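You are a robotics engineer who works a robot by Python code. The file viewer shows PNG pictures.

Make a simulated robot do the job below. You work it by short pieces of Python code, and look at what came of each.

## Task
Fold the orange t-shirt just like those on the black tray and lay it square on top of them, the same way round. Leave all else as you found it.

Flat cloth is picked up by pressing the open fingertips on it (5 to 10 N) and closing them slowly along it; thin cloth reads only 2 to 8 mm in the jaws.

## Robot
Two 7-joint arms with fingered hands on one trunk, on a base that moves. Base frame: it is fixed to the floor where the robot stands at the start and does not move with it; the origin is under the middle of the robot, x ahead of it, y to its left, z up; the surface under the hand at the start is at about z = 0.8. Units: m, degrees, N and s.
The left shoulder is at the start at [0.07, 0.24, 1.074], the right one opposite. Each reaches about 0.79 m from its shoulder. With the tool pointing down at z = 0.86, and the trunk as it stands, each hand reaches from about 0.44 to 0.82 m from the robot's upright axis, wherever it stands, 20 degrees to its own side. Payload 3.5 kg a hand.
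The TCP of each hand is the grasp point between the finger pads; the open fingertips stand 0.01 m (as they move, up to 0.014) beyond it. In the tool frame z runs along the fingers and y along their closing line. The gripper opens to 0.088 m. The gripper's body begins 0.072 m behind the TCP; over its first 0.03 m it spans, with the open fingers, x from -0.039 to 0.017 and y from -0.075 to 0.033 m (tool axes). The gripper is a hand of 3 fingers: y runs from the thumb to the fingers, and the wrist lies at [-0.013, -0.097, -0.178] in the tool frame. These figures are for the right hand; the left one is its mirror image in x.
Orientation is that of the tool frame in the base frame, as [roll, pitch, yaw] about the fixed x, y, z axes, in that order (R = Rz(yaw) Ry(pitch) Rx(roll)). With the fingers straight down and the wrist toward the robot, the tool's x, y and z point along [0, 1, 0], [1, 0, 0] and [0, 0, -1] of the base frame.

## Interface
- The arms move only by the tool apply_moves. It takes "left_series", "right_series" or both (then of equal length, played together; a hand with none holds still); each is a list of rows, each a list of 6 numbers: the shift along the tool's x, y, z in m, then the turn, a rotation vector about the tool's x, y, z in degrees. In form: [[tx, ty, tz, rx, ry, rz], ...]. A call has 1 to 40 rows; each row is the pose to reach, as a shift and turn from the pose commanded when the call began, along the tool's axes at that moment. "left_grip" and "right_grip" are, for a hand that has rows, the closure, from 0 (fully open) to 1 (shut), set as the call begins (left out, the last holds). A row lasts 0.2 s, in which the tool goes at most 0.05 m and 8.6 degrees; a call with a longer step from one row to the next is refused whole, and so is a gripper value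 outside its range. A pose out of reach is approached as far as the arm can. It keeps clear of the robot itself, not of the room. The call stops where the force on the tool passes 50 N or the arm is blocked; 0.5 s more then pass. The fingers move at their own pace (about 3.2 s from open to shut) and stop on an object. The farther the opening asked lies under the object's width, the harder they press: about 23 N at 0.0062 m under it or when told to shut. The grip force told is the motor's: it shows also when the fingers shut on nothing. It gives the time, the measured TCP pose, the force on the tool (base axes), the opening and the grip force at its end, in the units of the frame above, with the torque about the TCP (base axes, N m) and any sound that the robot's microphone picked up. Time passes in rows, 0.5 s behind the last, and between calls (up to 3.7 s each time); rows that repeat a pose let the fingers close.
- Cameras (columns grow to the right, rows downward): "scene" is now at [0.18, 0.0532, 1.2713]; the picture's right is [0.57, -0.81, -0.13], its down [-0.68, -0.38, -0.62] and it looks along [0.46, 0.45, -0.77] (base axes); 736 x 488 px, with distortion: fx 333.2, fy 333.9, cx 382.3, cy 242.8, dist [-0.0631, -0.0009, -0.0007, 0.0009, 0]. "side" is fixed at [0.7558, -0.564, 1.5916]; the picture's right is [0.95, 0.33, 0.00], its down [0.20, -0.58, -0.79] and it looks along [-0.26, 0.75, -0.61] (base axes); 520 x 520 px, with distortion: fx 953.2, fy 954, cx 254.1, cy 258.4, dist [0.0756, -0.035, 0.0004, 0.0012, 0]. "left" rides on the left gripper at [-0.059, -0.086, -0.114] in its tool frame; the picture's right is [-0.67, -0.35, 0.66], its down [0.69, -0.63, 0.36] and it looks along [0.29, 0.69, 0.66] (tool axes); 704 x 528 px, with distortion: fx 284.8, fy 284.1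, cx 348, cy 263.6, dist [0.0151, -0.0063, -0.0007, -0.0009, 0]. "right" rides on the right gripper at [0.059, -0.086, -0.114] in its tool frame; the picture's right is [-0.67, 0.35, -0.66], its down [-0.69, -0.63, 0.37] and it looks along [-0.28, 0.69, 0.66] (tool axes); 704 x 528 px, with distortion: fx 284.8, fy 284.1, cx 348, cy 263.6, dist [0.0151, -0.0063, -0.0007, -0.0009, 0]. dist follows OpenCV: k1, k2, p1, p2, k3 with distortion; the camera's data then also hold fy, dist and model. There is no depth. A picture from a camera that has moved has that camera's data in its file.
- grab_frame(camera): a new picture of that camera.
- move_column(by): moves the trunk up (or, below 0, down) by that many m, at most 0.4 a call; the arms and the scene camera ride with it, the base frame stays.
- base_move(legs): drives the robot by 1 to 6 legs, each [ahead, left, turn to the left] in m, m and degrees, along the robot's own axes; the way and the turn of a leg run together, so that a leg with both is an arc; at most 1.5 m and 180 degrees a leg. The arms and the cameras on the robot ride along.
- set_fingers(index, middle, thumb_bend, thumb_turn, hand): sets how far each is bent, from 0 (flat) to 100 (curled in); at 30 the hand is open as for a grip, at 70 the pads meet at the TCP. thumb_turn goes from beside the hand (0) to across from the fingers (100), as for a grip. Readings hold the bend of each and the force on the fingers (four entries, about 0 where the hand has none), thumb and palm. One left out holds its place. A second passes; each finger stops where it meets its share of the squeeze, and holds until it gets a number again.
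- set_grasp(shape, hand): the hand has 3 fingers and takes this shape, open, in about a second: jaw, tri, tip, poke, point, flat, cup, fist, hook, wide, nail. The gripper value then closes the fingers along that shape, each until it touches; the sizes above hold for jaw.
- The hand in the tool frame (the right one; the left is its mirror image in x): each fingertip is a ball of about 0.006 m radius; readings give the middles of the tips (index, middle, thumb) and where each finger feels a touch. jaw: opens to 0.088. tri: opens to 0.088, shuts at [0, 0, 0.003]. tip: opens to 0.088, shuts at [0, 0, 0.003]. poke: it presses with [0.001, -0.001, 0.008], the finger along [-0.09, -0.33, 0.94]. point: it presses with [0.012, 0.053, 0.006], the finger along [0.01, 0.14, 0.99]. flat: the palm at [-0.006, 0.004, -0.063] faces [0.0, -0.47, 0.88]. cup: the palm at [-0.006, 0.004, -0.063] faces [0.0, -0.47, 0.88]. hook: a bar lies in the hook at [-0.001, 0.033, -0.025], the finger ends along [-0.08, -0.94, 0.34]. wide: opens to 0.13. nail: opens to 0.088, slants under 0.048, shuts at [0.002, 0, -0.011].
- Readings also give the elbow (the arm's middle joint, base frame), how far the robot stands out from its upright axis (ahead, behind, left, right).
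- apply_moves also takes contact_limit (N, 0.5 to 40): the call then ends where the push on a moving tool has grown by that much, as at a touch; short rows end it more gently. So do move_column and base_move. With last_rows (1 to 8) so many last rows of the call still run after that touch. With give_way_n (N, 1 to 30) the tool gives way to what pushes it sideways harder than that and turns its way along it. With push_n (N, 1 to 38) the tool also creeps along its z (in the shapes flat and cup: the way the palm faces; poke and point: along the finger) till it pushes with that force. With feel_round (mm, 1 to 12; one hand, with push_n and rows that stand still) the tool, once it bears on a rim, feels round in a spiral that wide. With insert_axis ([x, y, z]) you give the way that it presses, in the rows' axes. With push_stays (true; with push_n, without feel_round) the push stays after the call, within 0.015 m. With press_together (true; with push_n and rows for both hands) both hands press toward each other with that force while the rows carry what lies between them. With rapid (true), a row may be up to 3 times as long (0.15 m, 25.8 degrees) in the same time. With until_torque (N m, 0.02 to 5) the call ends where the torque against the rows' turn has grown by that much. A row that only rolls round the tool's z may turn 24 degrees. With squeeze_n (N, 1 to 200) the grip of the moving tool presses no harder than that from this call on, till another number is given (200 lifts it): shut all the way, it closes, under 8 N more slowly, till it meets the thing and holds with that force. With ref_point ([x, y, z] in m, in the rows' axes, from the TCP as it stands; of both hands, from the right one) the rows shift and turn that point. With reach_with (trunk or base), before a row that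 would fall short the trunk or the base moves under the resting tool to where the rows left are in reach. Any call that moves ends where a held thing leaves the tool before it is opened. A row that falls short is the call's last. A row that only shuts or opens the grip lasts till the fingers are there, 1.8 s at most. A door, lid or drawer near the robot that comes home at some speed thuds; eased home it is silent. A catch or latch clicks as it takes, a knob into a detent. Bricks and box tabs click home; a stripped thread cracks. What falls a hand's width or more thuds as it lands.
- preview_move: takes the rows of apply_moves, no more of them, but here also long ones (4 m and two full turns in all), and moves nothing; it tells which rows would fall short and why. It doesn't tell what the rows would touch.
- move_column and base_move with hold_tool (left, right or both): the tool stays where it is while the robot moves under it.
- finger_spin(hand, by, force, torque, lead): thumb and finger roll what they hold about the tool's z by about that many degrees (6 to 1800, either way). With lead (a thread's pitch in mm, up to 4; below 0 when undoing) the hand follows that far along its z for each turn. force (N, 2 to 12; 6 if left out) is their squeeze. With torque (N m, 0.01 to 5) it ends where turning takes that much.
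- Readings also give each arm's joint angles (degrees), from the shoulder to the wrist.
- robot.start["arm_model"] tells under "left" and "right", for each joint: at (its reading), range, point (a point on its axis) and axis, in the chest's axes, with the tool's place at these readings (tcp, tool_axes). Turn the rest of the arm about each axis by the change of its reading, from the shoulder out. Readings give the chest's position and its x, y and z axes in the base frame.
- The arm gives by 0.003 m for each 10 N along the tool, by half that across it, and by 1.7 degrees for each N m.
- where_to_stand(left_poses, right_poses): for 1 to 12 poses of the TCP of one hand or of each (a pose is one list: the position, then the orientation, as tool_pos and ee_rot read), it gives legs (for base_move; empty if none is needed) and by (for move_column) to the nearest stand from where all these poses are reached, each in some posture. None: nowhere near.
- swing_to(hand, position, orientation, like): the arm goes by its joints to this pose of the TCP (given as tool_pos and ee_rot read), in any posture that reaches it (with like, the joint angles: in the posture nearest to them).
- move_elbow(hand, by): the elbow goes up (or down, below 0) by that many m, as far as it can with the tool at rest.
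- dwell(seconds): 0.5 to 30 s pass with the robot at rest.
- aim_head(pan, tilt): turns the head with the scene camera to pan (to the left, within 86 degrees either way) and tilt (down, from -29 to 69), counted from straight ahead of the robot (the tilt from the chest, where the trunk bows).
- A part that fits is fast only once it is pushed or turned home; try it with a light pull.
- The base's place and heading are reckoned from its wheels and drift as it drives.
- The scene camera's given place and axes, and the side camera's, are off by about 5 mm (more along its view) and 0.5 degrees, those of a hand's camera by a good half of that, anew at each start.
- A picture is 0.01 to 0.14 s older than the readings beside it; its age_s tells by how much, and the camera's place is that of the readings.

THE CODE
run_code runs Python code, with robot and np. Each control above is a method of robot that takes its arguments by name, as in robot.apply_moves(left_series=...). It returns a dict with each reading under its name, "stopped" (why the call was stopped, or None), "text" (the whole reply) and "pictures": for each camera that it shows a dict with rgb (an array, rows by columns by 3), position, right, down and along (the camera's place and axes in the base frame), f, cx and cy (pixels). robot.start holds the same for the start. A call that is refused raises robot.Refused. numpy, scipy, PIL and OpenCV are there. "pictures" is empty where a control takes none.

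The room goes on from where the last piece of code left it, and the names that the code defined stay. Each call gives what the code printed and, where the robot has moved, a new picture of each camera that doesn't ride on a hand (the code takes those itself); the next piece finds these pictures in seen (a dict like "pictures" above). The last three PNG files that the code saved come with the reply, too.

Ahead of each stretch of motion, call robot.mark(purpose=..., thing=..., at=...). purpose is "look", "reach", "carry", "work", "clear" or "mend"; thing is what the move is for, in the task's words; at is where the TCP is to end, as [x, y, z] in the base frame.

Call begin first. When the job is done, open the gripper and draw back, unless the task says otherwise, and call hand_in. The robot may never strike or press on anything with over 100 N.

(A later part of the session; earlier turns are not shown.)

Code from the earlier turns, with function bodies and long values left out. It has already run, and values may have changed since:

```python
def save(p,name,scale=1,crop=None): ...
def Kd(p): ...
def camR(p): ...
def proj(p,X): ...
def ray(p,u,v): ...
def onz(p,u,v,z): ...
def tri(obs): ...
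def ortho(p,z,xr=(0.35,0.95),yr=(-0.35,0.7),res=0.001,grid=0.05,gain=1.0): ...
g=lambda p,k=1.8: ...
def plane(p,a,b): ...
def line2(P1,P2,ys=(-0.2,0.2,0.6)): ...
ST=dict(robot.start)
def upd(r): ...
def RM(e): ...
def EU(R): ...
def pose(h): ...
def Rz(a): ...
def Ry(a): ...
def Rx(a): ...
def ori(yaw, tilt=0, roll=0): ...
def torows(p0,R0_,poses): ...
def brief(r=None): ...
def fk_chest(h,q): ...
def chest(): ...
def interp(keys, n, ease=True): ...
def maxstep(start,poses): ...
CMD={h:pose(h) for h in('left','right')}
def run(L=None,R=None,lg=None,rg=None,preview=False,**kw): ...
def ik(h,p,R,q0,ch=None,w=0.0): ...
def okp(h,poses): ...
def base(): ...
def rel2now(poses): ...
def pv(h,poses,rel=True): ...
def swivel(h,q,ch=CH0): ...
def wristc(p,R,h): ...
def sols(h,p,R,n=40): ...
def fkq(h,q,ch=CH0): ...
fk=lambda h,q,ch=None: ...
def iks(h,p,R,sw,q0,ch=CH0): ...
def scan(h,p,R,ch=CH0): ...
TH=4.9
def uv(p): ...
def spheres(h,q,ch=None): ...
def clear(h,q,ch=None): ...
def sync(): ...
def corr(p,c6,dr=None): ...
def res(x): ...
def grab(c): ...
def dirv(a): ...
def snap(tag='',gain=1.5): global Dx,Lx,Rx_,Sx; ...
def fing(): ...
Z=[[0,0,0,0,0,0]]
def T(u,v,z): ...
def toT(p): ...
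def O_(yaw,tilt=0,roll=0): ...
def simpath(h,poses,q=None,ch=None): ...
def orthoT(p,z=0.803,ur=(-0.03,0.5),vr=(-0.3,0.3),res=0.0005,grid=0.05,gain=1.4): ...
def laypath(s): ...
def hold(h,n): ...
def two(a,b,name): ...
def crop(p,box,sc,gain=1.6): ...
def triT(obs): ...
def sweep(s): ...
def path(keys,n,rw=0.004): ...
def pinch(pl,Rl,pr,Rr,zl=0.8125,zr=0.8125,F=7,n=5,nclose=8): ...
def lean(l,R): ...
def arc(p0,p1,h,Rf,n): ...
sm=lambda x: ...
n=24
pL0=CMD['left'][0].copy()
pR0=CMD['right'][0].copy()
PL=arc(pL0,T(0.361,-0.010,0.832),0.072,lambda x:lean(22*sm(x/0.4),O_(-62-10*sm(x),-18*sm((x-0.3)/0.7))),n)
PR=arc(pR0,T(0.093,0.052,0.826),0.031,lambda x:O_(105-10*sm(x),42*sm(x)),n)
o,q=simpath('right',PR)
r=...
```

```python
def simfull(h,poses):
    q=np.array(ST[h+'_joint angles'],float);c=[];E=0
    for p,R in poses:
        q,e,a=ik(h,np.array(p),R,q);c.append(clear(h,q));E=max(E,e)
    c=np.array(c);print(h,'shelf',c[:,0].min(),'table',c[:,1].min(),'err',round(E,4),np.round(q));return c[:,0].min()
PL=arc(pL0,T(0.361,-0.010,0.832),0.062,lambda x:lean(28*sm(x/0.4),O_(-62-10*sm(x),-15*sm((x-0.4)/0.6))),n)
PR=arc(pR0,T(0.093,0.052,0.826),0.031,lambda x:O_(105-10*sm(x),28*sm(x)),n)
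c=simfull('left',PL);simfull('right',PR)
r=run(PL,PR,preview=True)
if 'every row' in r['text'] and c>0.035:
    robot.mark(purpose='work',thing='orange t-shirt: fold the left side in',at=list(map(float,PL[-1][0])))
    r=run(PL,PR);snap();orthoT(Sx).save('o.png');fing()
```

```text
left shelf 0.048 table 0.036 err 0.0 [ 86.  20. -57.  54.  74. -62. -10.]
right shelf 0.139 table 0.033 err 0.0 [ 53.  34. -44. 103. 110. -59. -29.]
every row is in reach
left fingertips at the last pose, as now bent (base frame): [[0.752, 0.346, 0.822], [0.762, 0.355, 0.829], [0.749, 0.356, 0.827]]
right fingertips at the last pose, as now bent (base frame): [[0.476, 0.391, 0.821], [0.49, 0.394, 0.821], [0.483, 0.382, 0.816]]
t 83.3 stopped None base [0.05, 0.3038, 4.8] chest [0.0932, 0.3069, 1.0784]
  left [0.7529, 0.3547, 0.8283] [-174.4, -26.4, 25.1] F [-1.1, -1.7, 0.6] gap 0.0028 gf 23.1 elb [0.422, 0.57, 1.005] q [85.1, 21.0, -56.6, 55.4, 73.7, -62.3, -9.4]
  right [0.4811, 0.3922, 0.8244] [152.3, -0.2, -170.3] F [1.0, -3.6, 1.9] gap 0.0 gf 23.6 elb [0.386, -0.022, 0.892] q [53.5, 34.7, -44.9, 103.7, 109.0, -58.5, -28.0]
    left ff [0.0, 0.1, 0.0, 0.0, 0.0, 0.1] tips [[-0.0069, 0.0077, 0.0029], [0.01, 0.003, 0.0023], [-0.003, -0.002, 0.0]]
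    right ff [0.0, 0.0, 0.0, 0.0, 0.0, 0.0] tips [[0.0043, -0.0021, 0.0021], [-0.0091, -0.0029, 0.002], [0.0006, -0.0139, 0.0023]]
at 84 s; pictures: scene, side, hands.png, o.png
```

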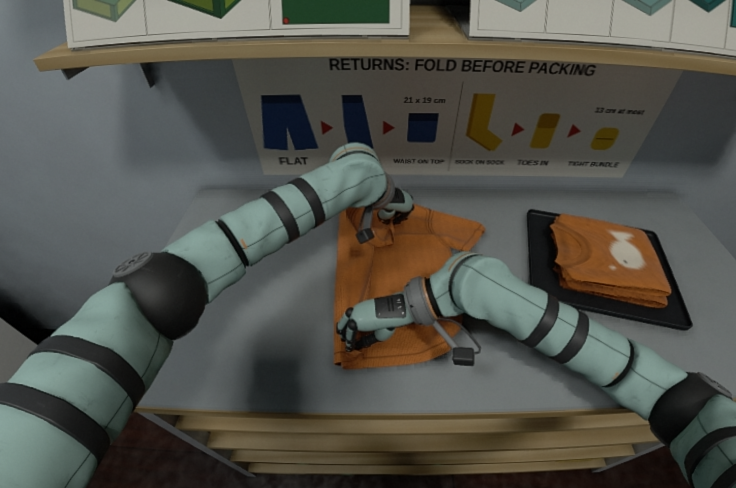

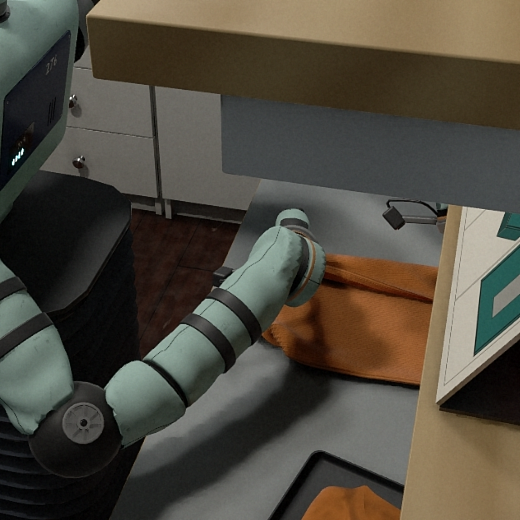

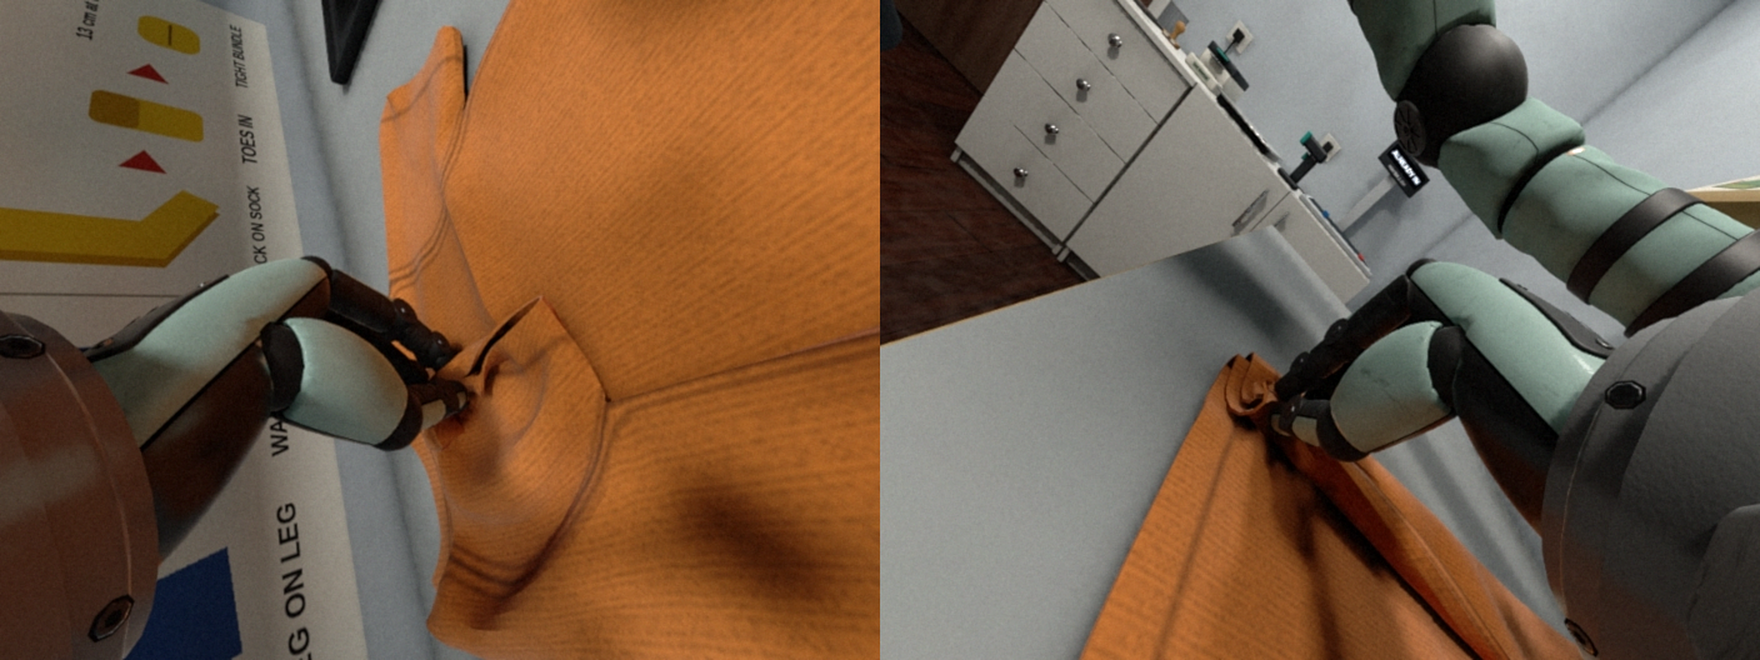

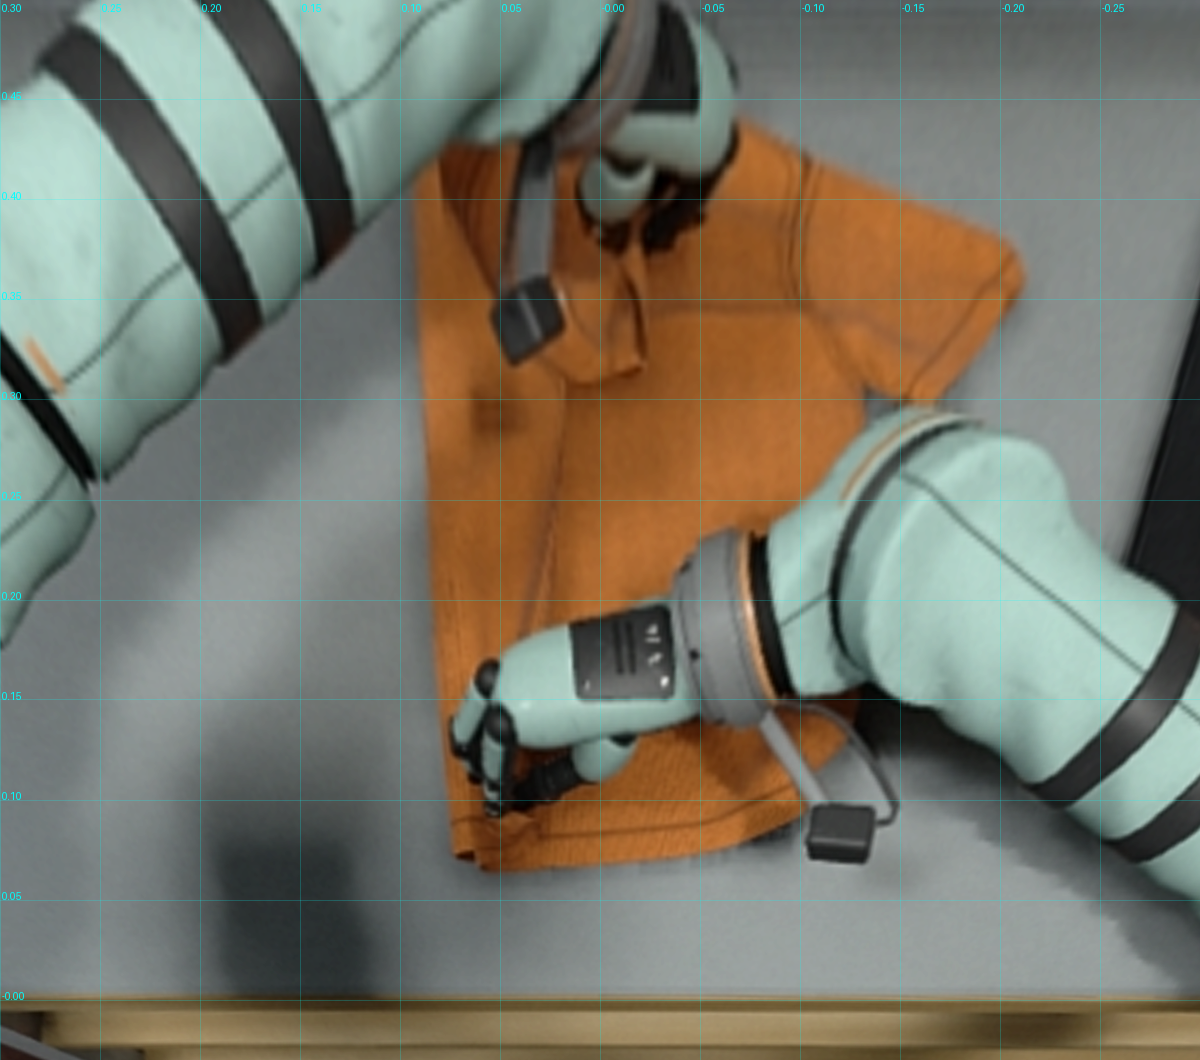

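```python
sync()
robot.mark(purpose='clear',thing='orange t-shirt, left side',at=list(map(float,T(0.361,-0.02,0.83))))
PL=path([CMD['left'],(T(0.362,-0.018,0.831),CMD['left'][1])],6);PR=path([CMD['right'],(T(0.093,0.044,0.826),O_(95,18))],6)
r=run(PL,PR,lg=0.66,rg=0.66);snap();orthoT(Sx).save('o.png');fing()
```

```text
t 85.4 stopped None base [0.05, 0.3038, 4.8] chest [0.0933, 0.3068, 1.0784]
  left [0.7547, 0.3462, 0.8301] [-174.4, -26.4, 25.1] F [0.0, -0.9, -0.3] gap 0.0308 gf 0.1 elb [0.423, 0.561, 1.007] q [86.0, 19.5, -56.6, 53.5, 73.6, -62.2, -9.6]
  right [0.4811, 0.3843, 0.8251] [161.6, 0.1, -170.0] F [2.4, -1.0, -0.6] gap 0.0292 gf 0.1 elb [0.407, -0.021, 0.921] q [60.0, 37.1, -49.5, 105.6, 105.0, -62.6, -17.1]
    left ff [0.0, 0.1, 0.0, 0.0, 0.1, 0.0] tips [[-0.0052, 0.0213, 0.0035], [0.01, 0.0217, 0.0031], [0.0001, -0.0223, 0.0023]]
    right ff [0.0, 0.1, 0.1, 0.0, 0.0, 0.0] tips [[0.0045, 0.021, 0.0025], [-0.0092, 0.0205, 0.0042], [-0.0006, -0.0213, 0.0029]]
at 85 s; pictures: scene, side, hands.png, o.png
```

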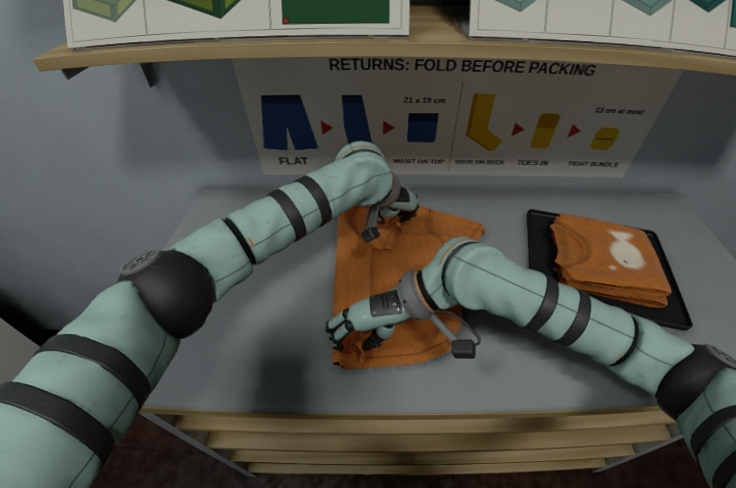

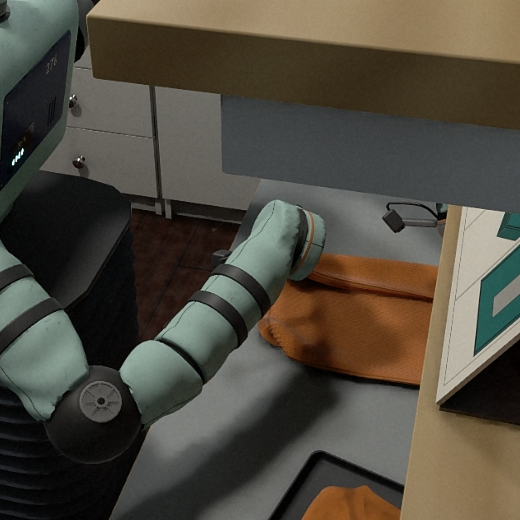

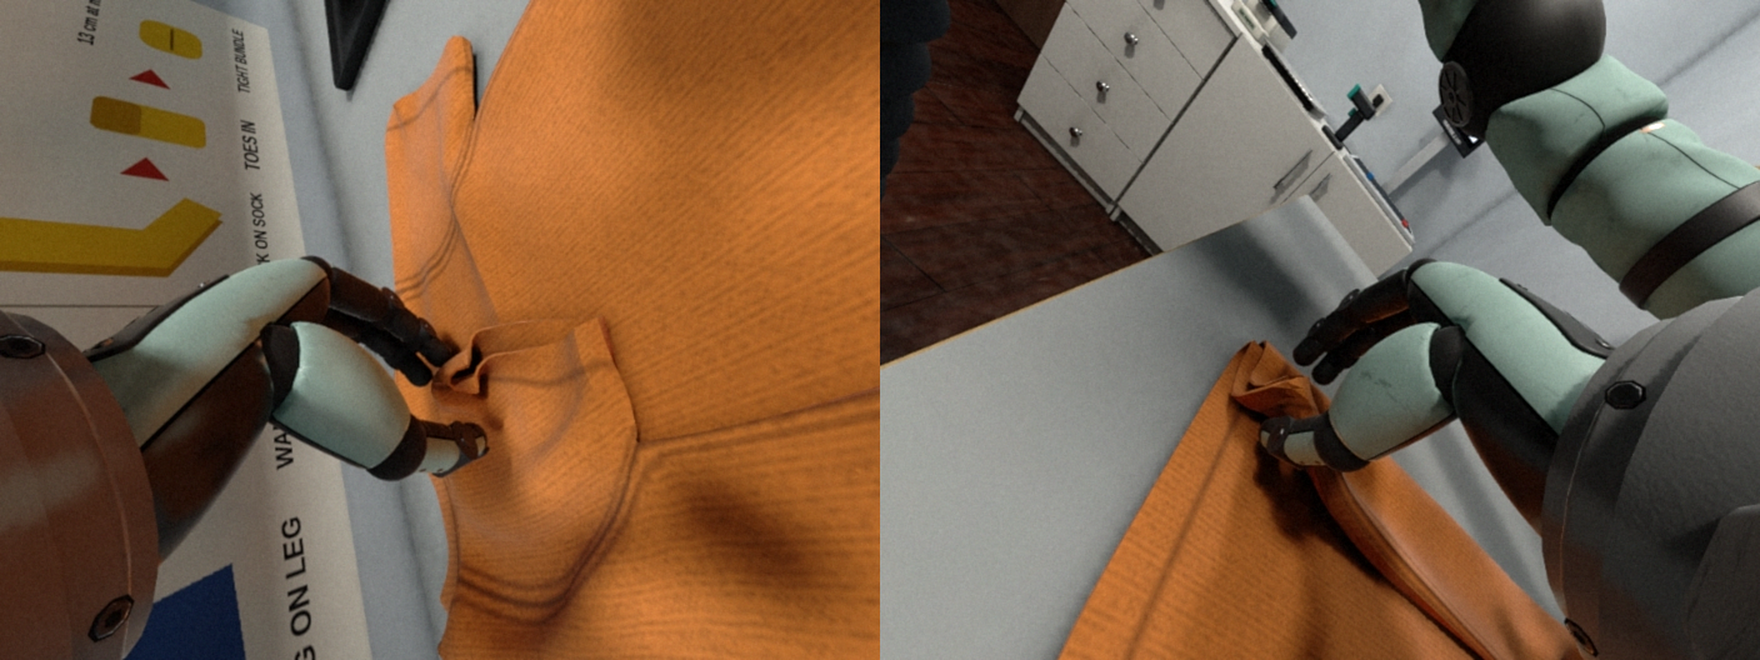

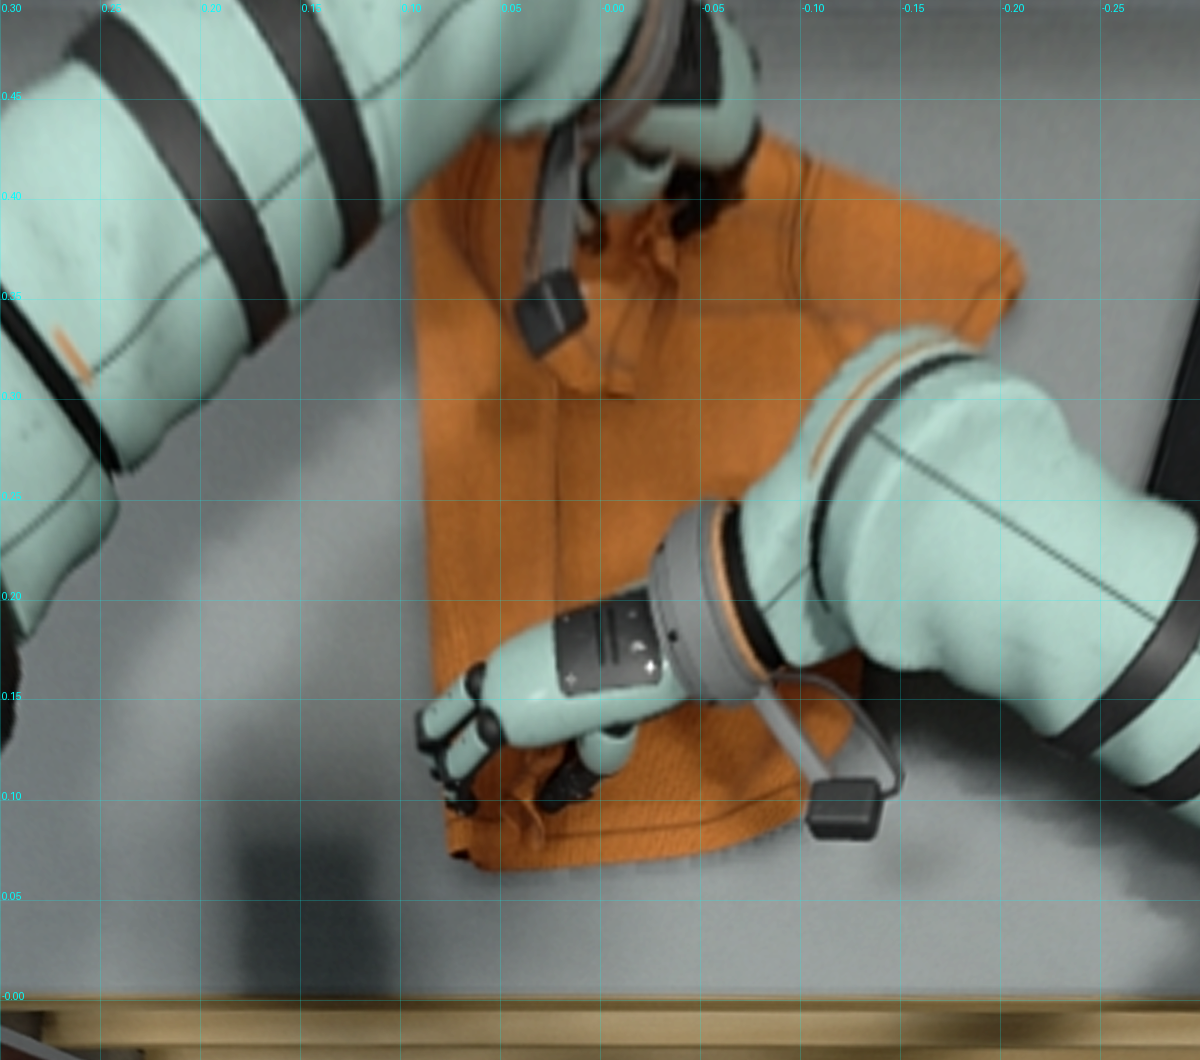

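```python
sync()
PL=path([CMD['left'],(T(0.360,-0.035,0.8245),lean(24,O_(-70,-5))),(T(0.356,-0.075,0.823),lean(22,O_(-68,0))),(T(0.33,-0.075,0.855),lean(22,O_(-70,0))),(T(0.29,-0.03,0.875),lean(15,O_(-74,0)))],18)
PR=path([CMD['right'],(T(0.091,0.028,0.8215),O_(93,4)),(T(0.089,-0.018,0.8205),O_(90,0)),(T(0.10,-0.06,0.85),O_(86,0)),(T(0.16,-0.21,0.875),O_(72,0))],18,rw=0.002)
# same timing for the brush
PL=path([CMD['left'],(T(0.360,-0.035,0.8245),lean(24,O_(-70,-5))),(T(0.356,-0.078,0.823),lean(22,O_(-68,0)))],9)
PR=path([CMD['right'],(T(0.091,0.028,0.8215),O_(93,4)),(T(0.089,-0.020,0.8205),O_(90,0))],9,rw=0.001)
PL+=path([PL[-1],(T(0.345,-0.08,0.85),lean(22,O_(-68,0))),(T(0.30,-0.06,0.87),lean(18,O_(-72,0)))],10)
PR+=path([PR[-1],(T(0.092,-0.04,0.848),O_(88,0)),(T(0.14,-0.20,0.87),O_(74,0))],10)
print(maxstep(CMD['right'],PR));c=simfull('left',PL);simfull('right',PR)
r=run(PL,PR,preview=True)
if 'every row' in r['text'] and c>0.035:
    r=run(PL,PR);snap();orthoT(Sx).save('o.png')
```

```text
(np.float64(0.02660461915300621), np.float64(5.894502446455958))
left shelf 0.058 table 0.042 err 0.0 [ 82.  25. -52.  71.  82. -63.  -4.]
right shelf 0.116 table 0.04 err 0.0 [ 58.  74. -42. 112. 120. -71. -10.]
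every row is in reach
left fingertips at the last pose, as now bent (base frame): [[0.701, 0.277, 0.868], [0.714, 0.283, 0.872], [0.69, 0.319, 0.865]]
right fingertips at the last pose, as now bent (base frame): [[0.548, 0.168, 0.868], [0.562, 0.166, 0.867], [0.545, 0.126, 0.868]]
t 90.4 stopped None base [0.05, 0.3038, 4.8] chest [0.093, 0.3062, 1.0787]
  left [0.697, 0.2984, 0.8703] [174.4, -17.3, 23.8] F [0.1, -1.3, -1.6] gap 0.0308 gf 0.0 elb [0.417, 0.596, 1.002] q [83.0, 25.4, -53.5, 71.8, 81.9, -63.1, -2.7]
  right [0.5492, 0.147, 0.8706] [179.9, -0.1, 169.1] F [0.7, -1.7, 1.8] gap 0.0292 gf 0.0 elb [0.347, -0.164, 1.04] q [59.2, 74.5, -43.1, 112.4, 120.3, -70.2, -10.2]
at 90 s; pictures: scene, side, hands.png, o.png
```

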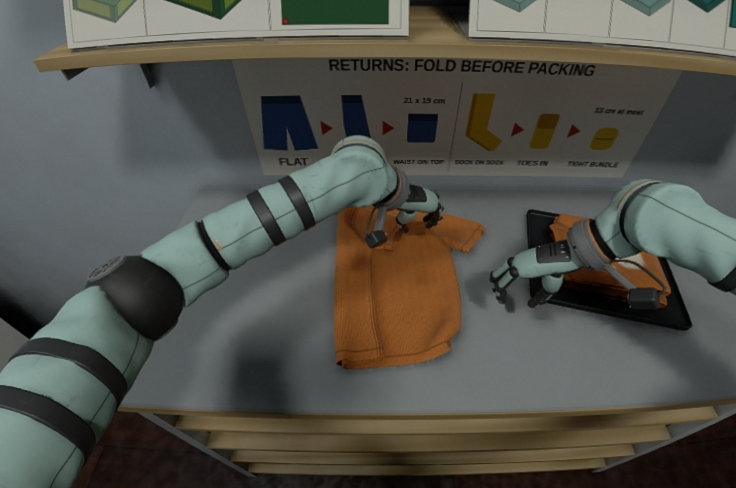

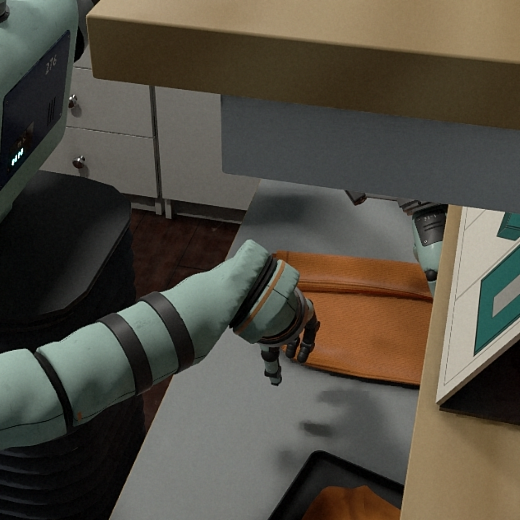

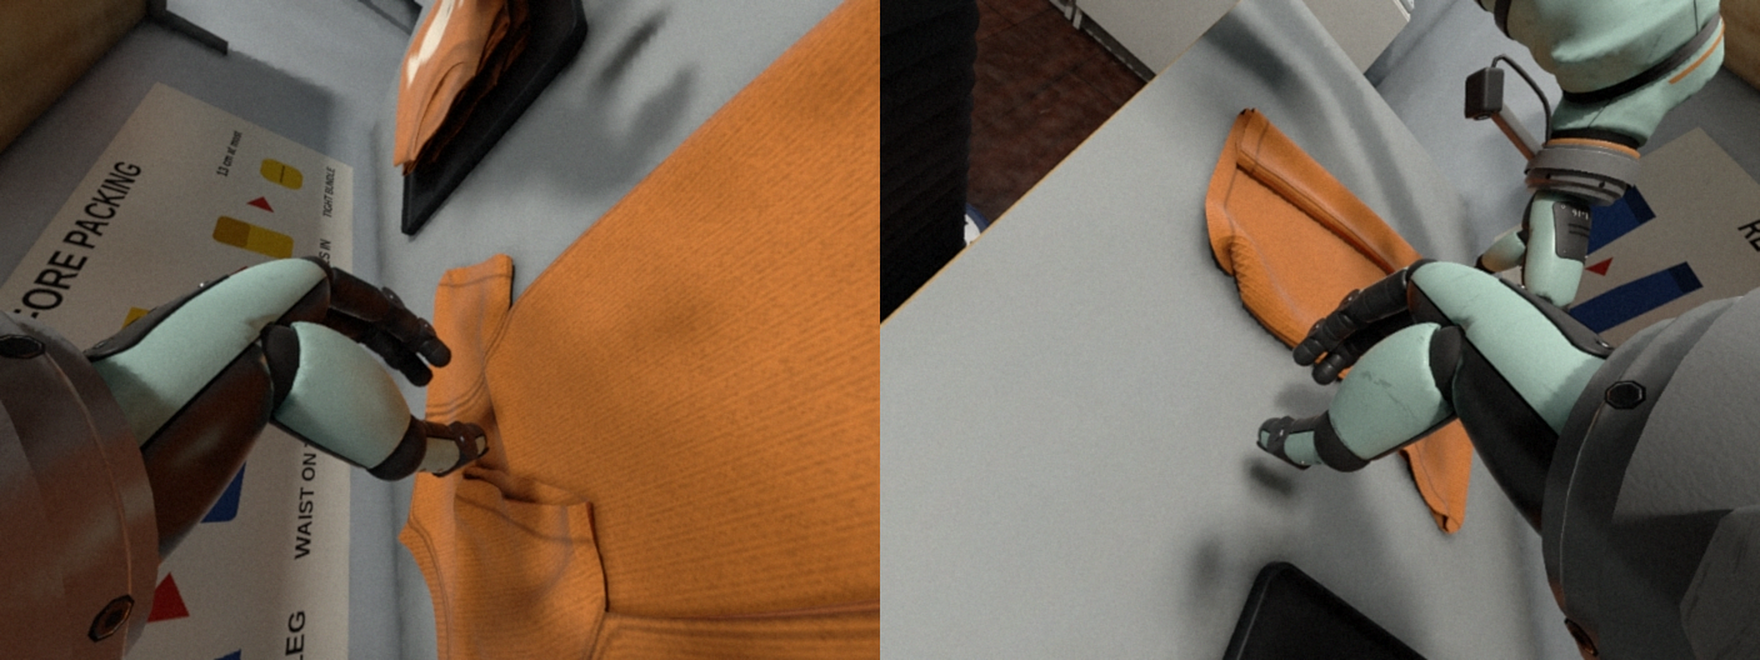

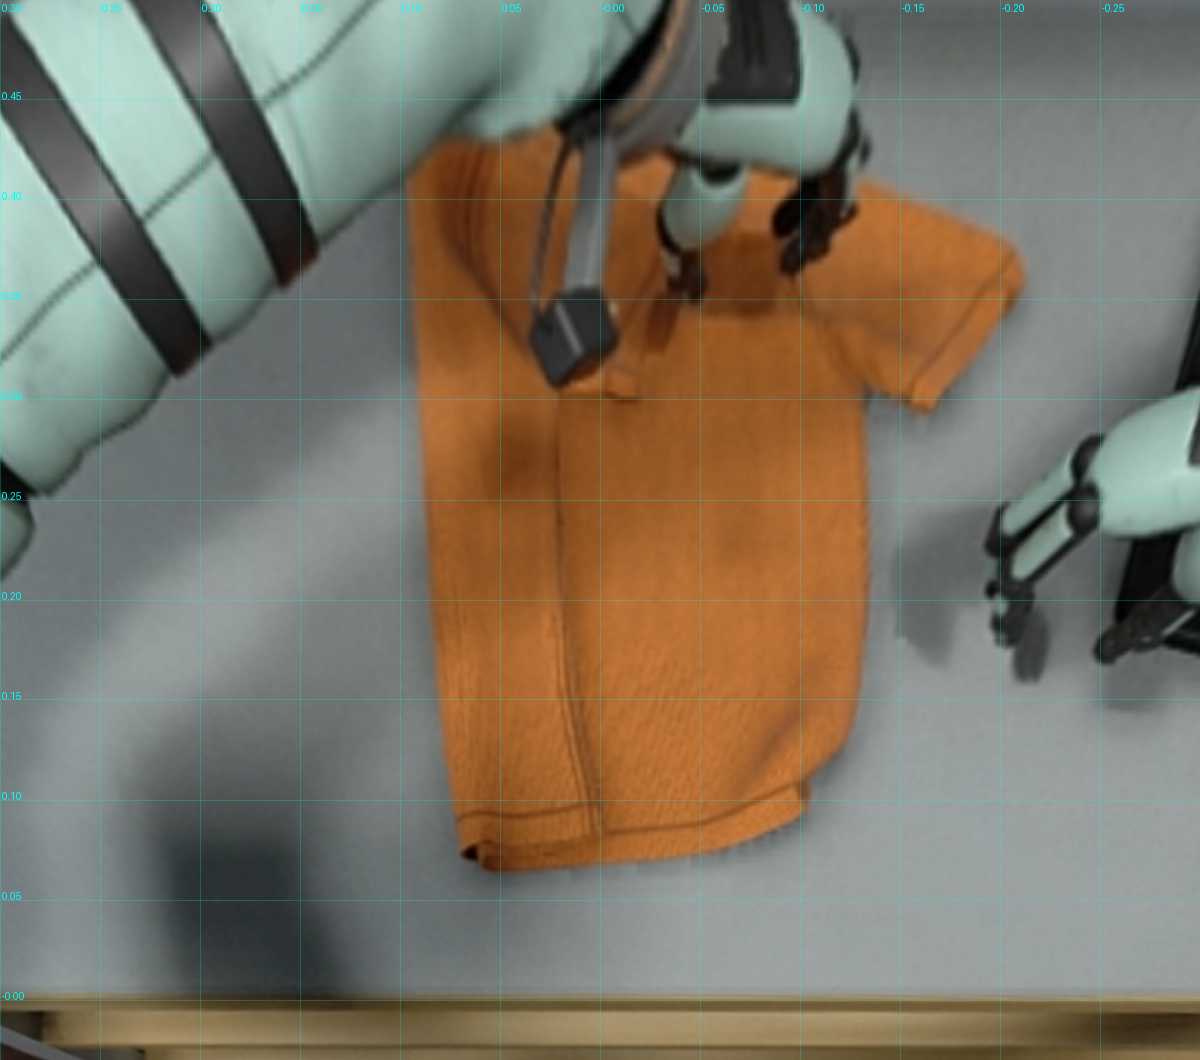

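```python
sync()
two(crop(Rx_,(240,70,440,310),4),crop(Lx,(310,180,560,528),2.76),'z.png')
two(orthoT(Rx_,0.803,(0.03,0.25),(-0.18,0.1),0.0003,0.02),orthoT(Sx,0.803,(0.03,0.25),(-0.18,0.1),0.0003,0.02),'o.png')
```

```text
at 90 s; pictures: z.png, o.png
```

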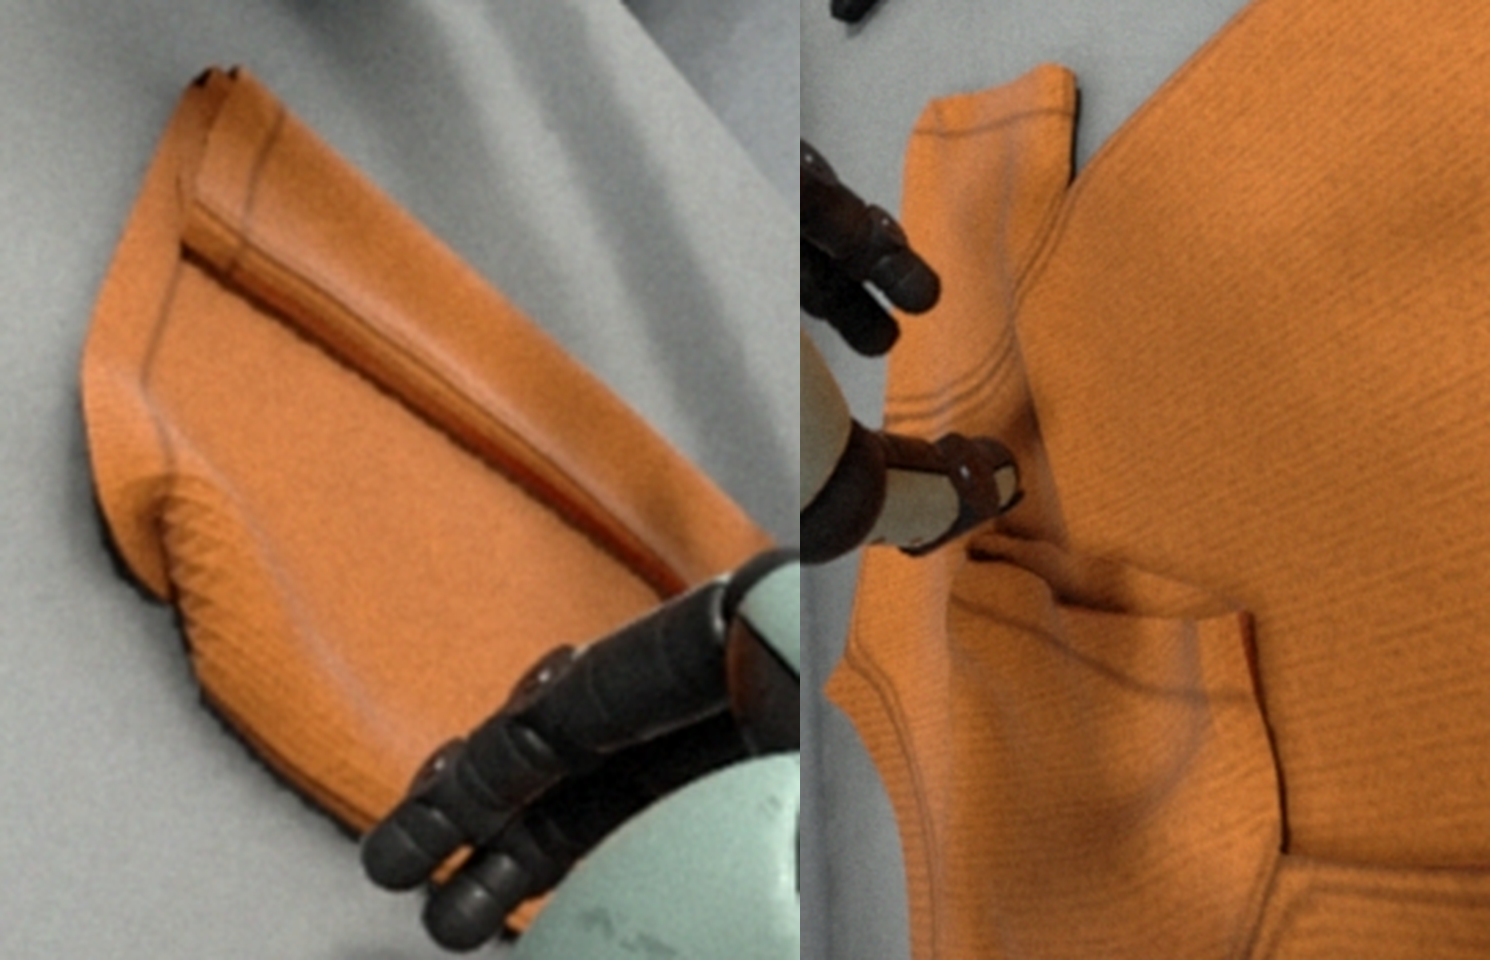

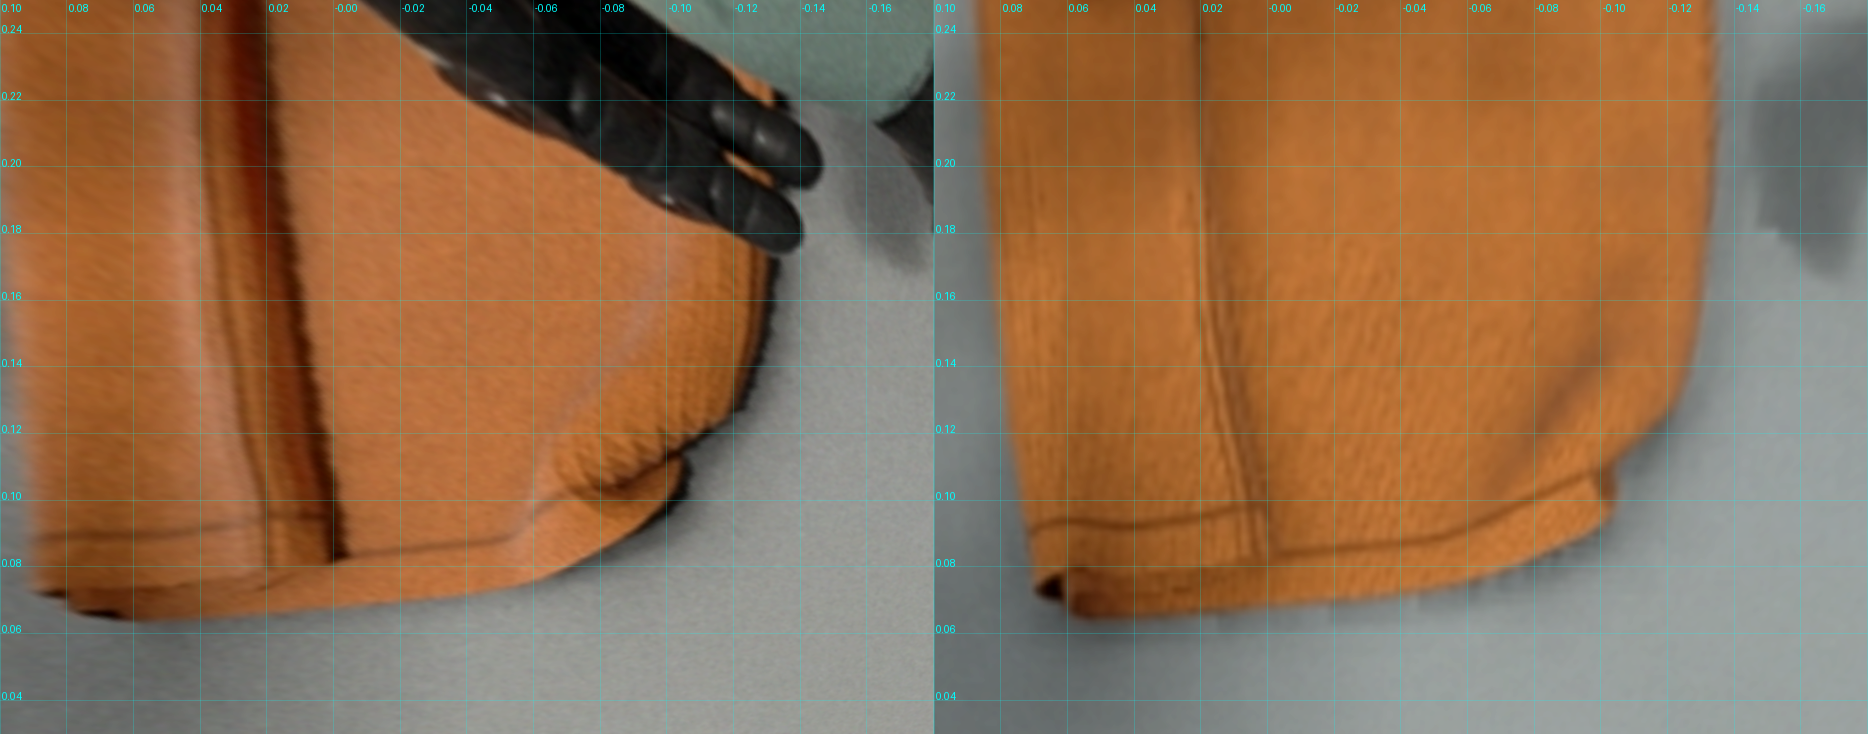

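```python
robot.mark(purpose='reach',thing='orange t-shirt, right cuff and right side edge',at=list(map(float,T(0.355,-0.19,0.81))))
PL=interp([CMD['left'],(T(0.235,-0.05,0.875),lean(10,O_(-80))),(T(0.18,-0.07,0.865),lean(3,O_(-86))),(T(0.163,-0.115,0.84),O_(-88))],15)
PR=interp([CMD['right'],(T(0.23,-0.225,0.87),O_(68,3)),(T(0.32,-0.215,0.86),O_(64,2)),(T(0.353,-0.19,0.842),O_(62))],15)
def mutual(PL,PR):
    ql=np.array(ST['left_joint angles'],float);qr=np.array(ST['right_joint angles'],float);m=9
    for a,b in zip(PL,PR):
        ql=ik('left',np.array(a[0]),a[1],ql)[0];qr=ik('right',np.array(b[0]),b[1],qr)[0]
        m=min(m,min(np.linalg.norm(c-d)-r1-r2 for c,r1 in spheres('left',ql) for d,r2 in spheres('right',qr)))
    print('mutual',round(m,3));return m
c=min(simfull('left',PL),simfull('right',PR));m=mutual(PL,PR)
r=run(PL,PR,preview=True)
if 'every row' in r['text'] and c>0.035 and m>0.02:
    r=run(PL,PR,lg=0.68,rg=0.68);snap();sync()
    two(orthoT(Lx,0.803,(0.03,0.29),(-0.2,0.04),0.0003,0.02),orthoT(Rx_,0.803,(0.22,0.48),(-0.26,0.08),0.0003,0.02),'o.png')
```

```text
left shelf 0.057 table 0.06 err 0.0 [ 82.  21. -58.  80. 102. -75.  -0.]
right shelf 0.045 table 0.062 err 0.0 [ 81.  40. -49.  44. 119. -79. -28.]
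mutual 0.049
every row is in reach
left fingertips at the last pose, as now bent (base frame): [[0.562, 0.211, 0.837], [0.576, 0.212, 0.837], [0.562, 0.254, 0.837]]
right fingertips at the last pose, as now bent (base frame): [[0.764, 0.194, 0.84], [0.777, 0.189, 0.839], [0.752, 0.154, 0.84]]
t 94.6 stopped None base [0.05, 0.3038, 4.8] chest [0.0935, 0.3065, 1.0787]
  left [0.564, 0.2323, 0.8403] [-179.9, 0.1, 7.0] F [-0.7, -0.2, -0.3] gap 0.0292 gf 0.1 elb [0.416, 0.576, 0.989] q [82.0, 21.3, -57.8, 80.5, 101.4, -75.0, 1.1]
  right [0.7605, 0.1722, 0.8427] [-179.8, 0.2, 156.9] F [1.5, -3.1, 1.2] gap 0.0274 gf 0.0 elb [0.454, -0.005, 1.021] q [80.4, 41.1, -47.5, 46.6, 118.0, -79.1, -27.1]
at 95 s; pictures: scene, side, hands.png, o.png
```

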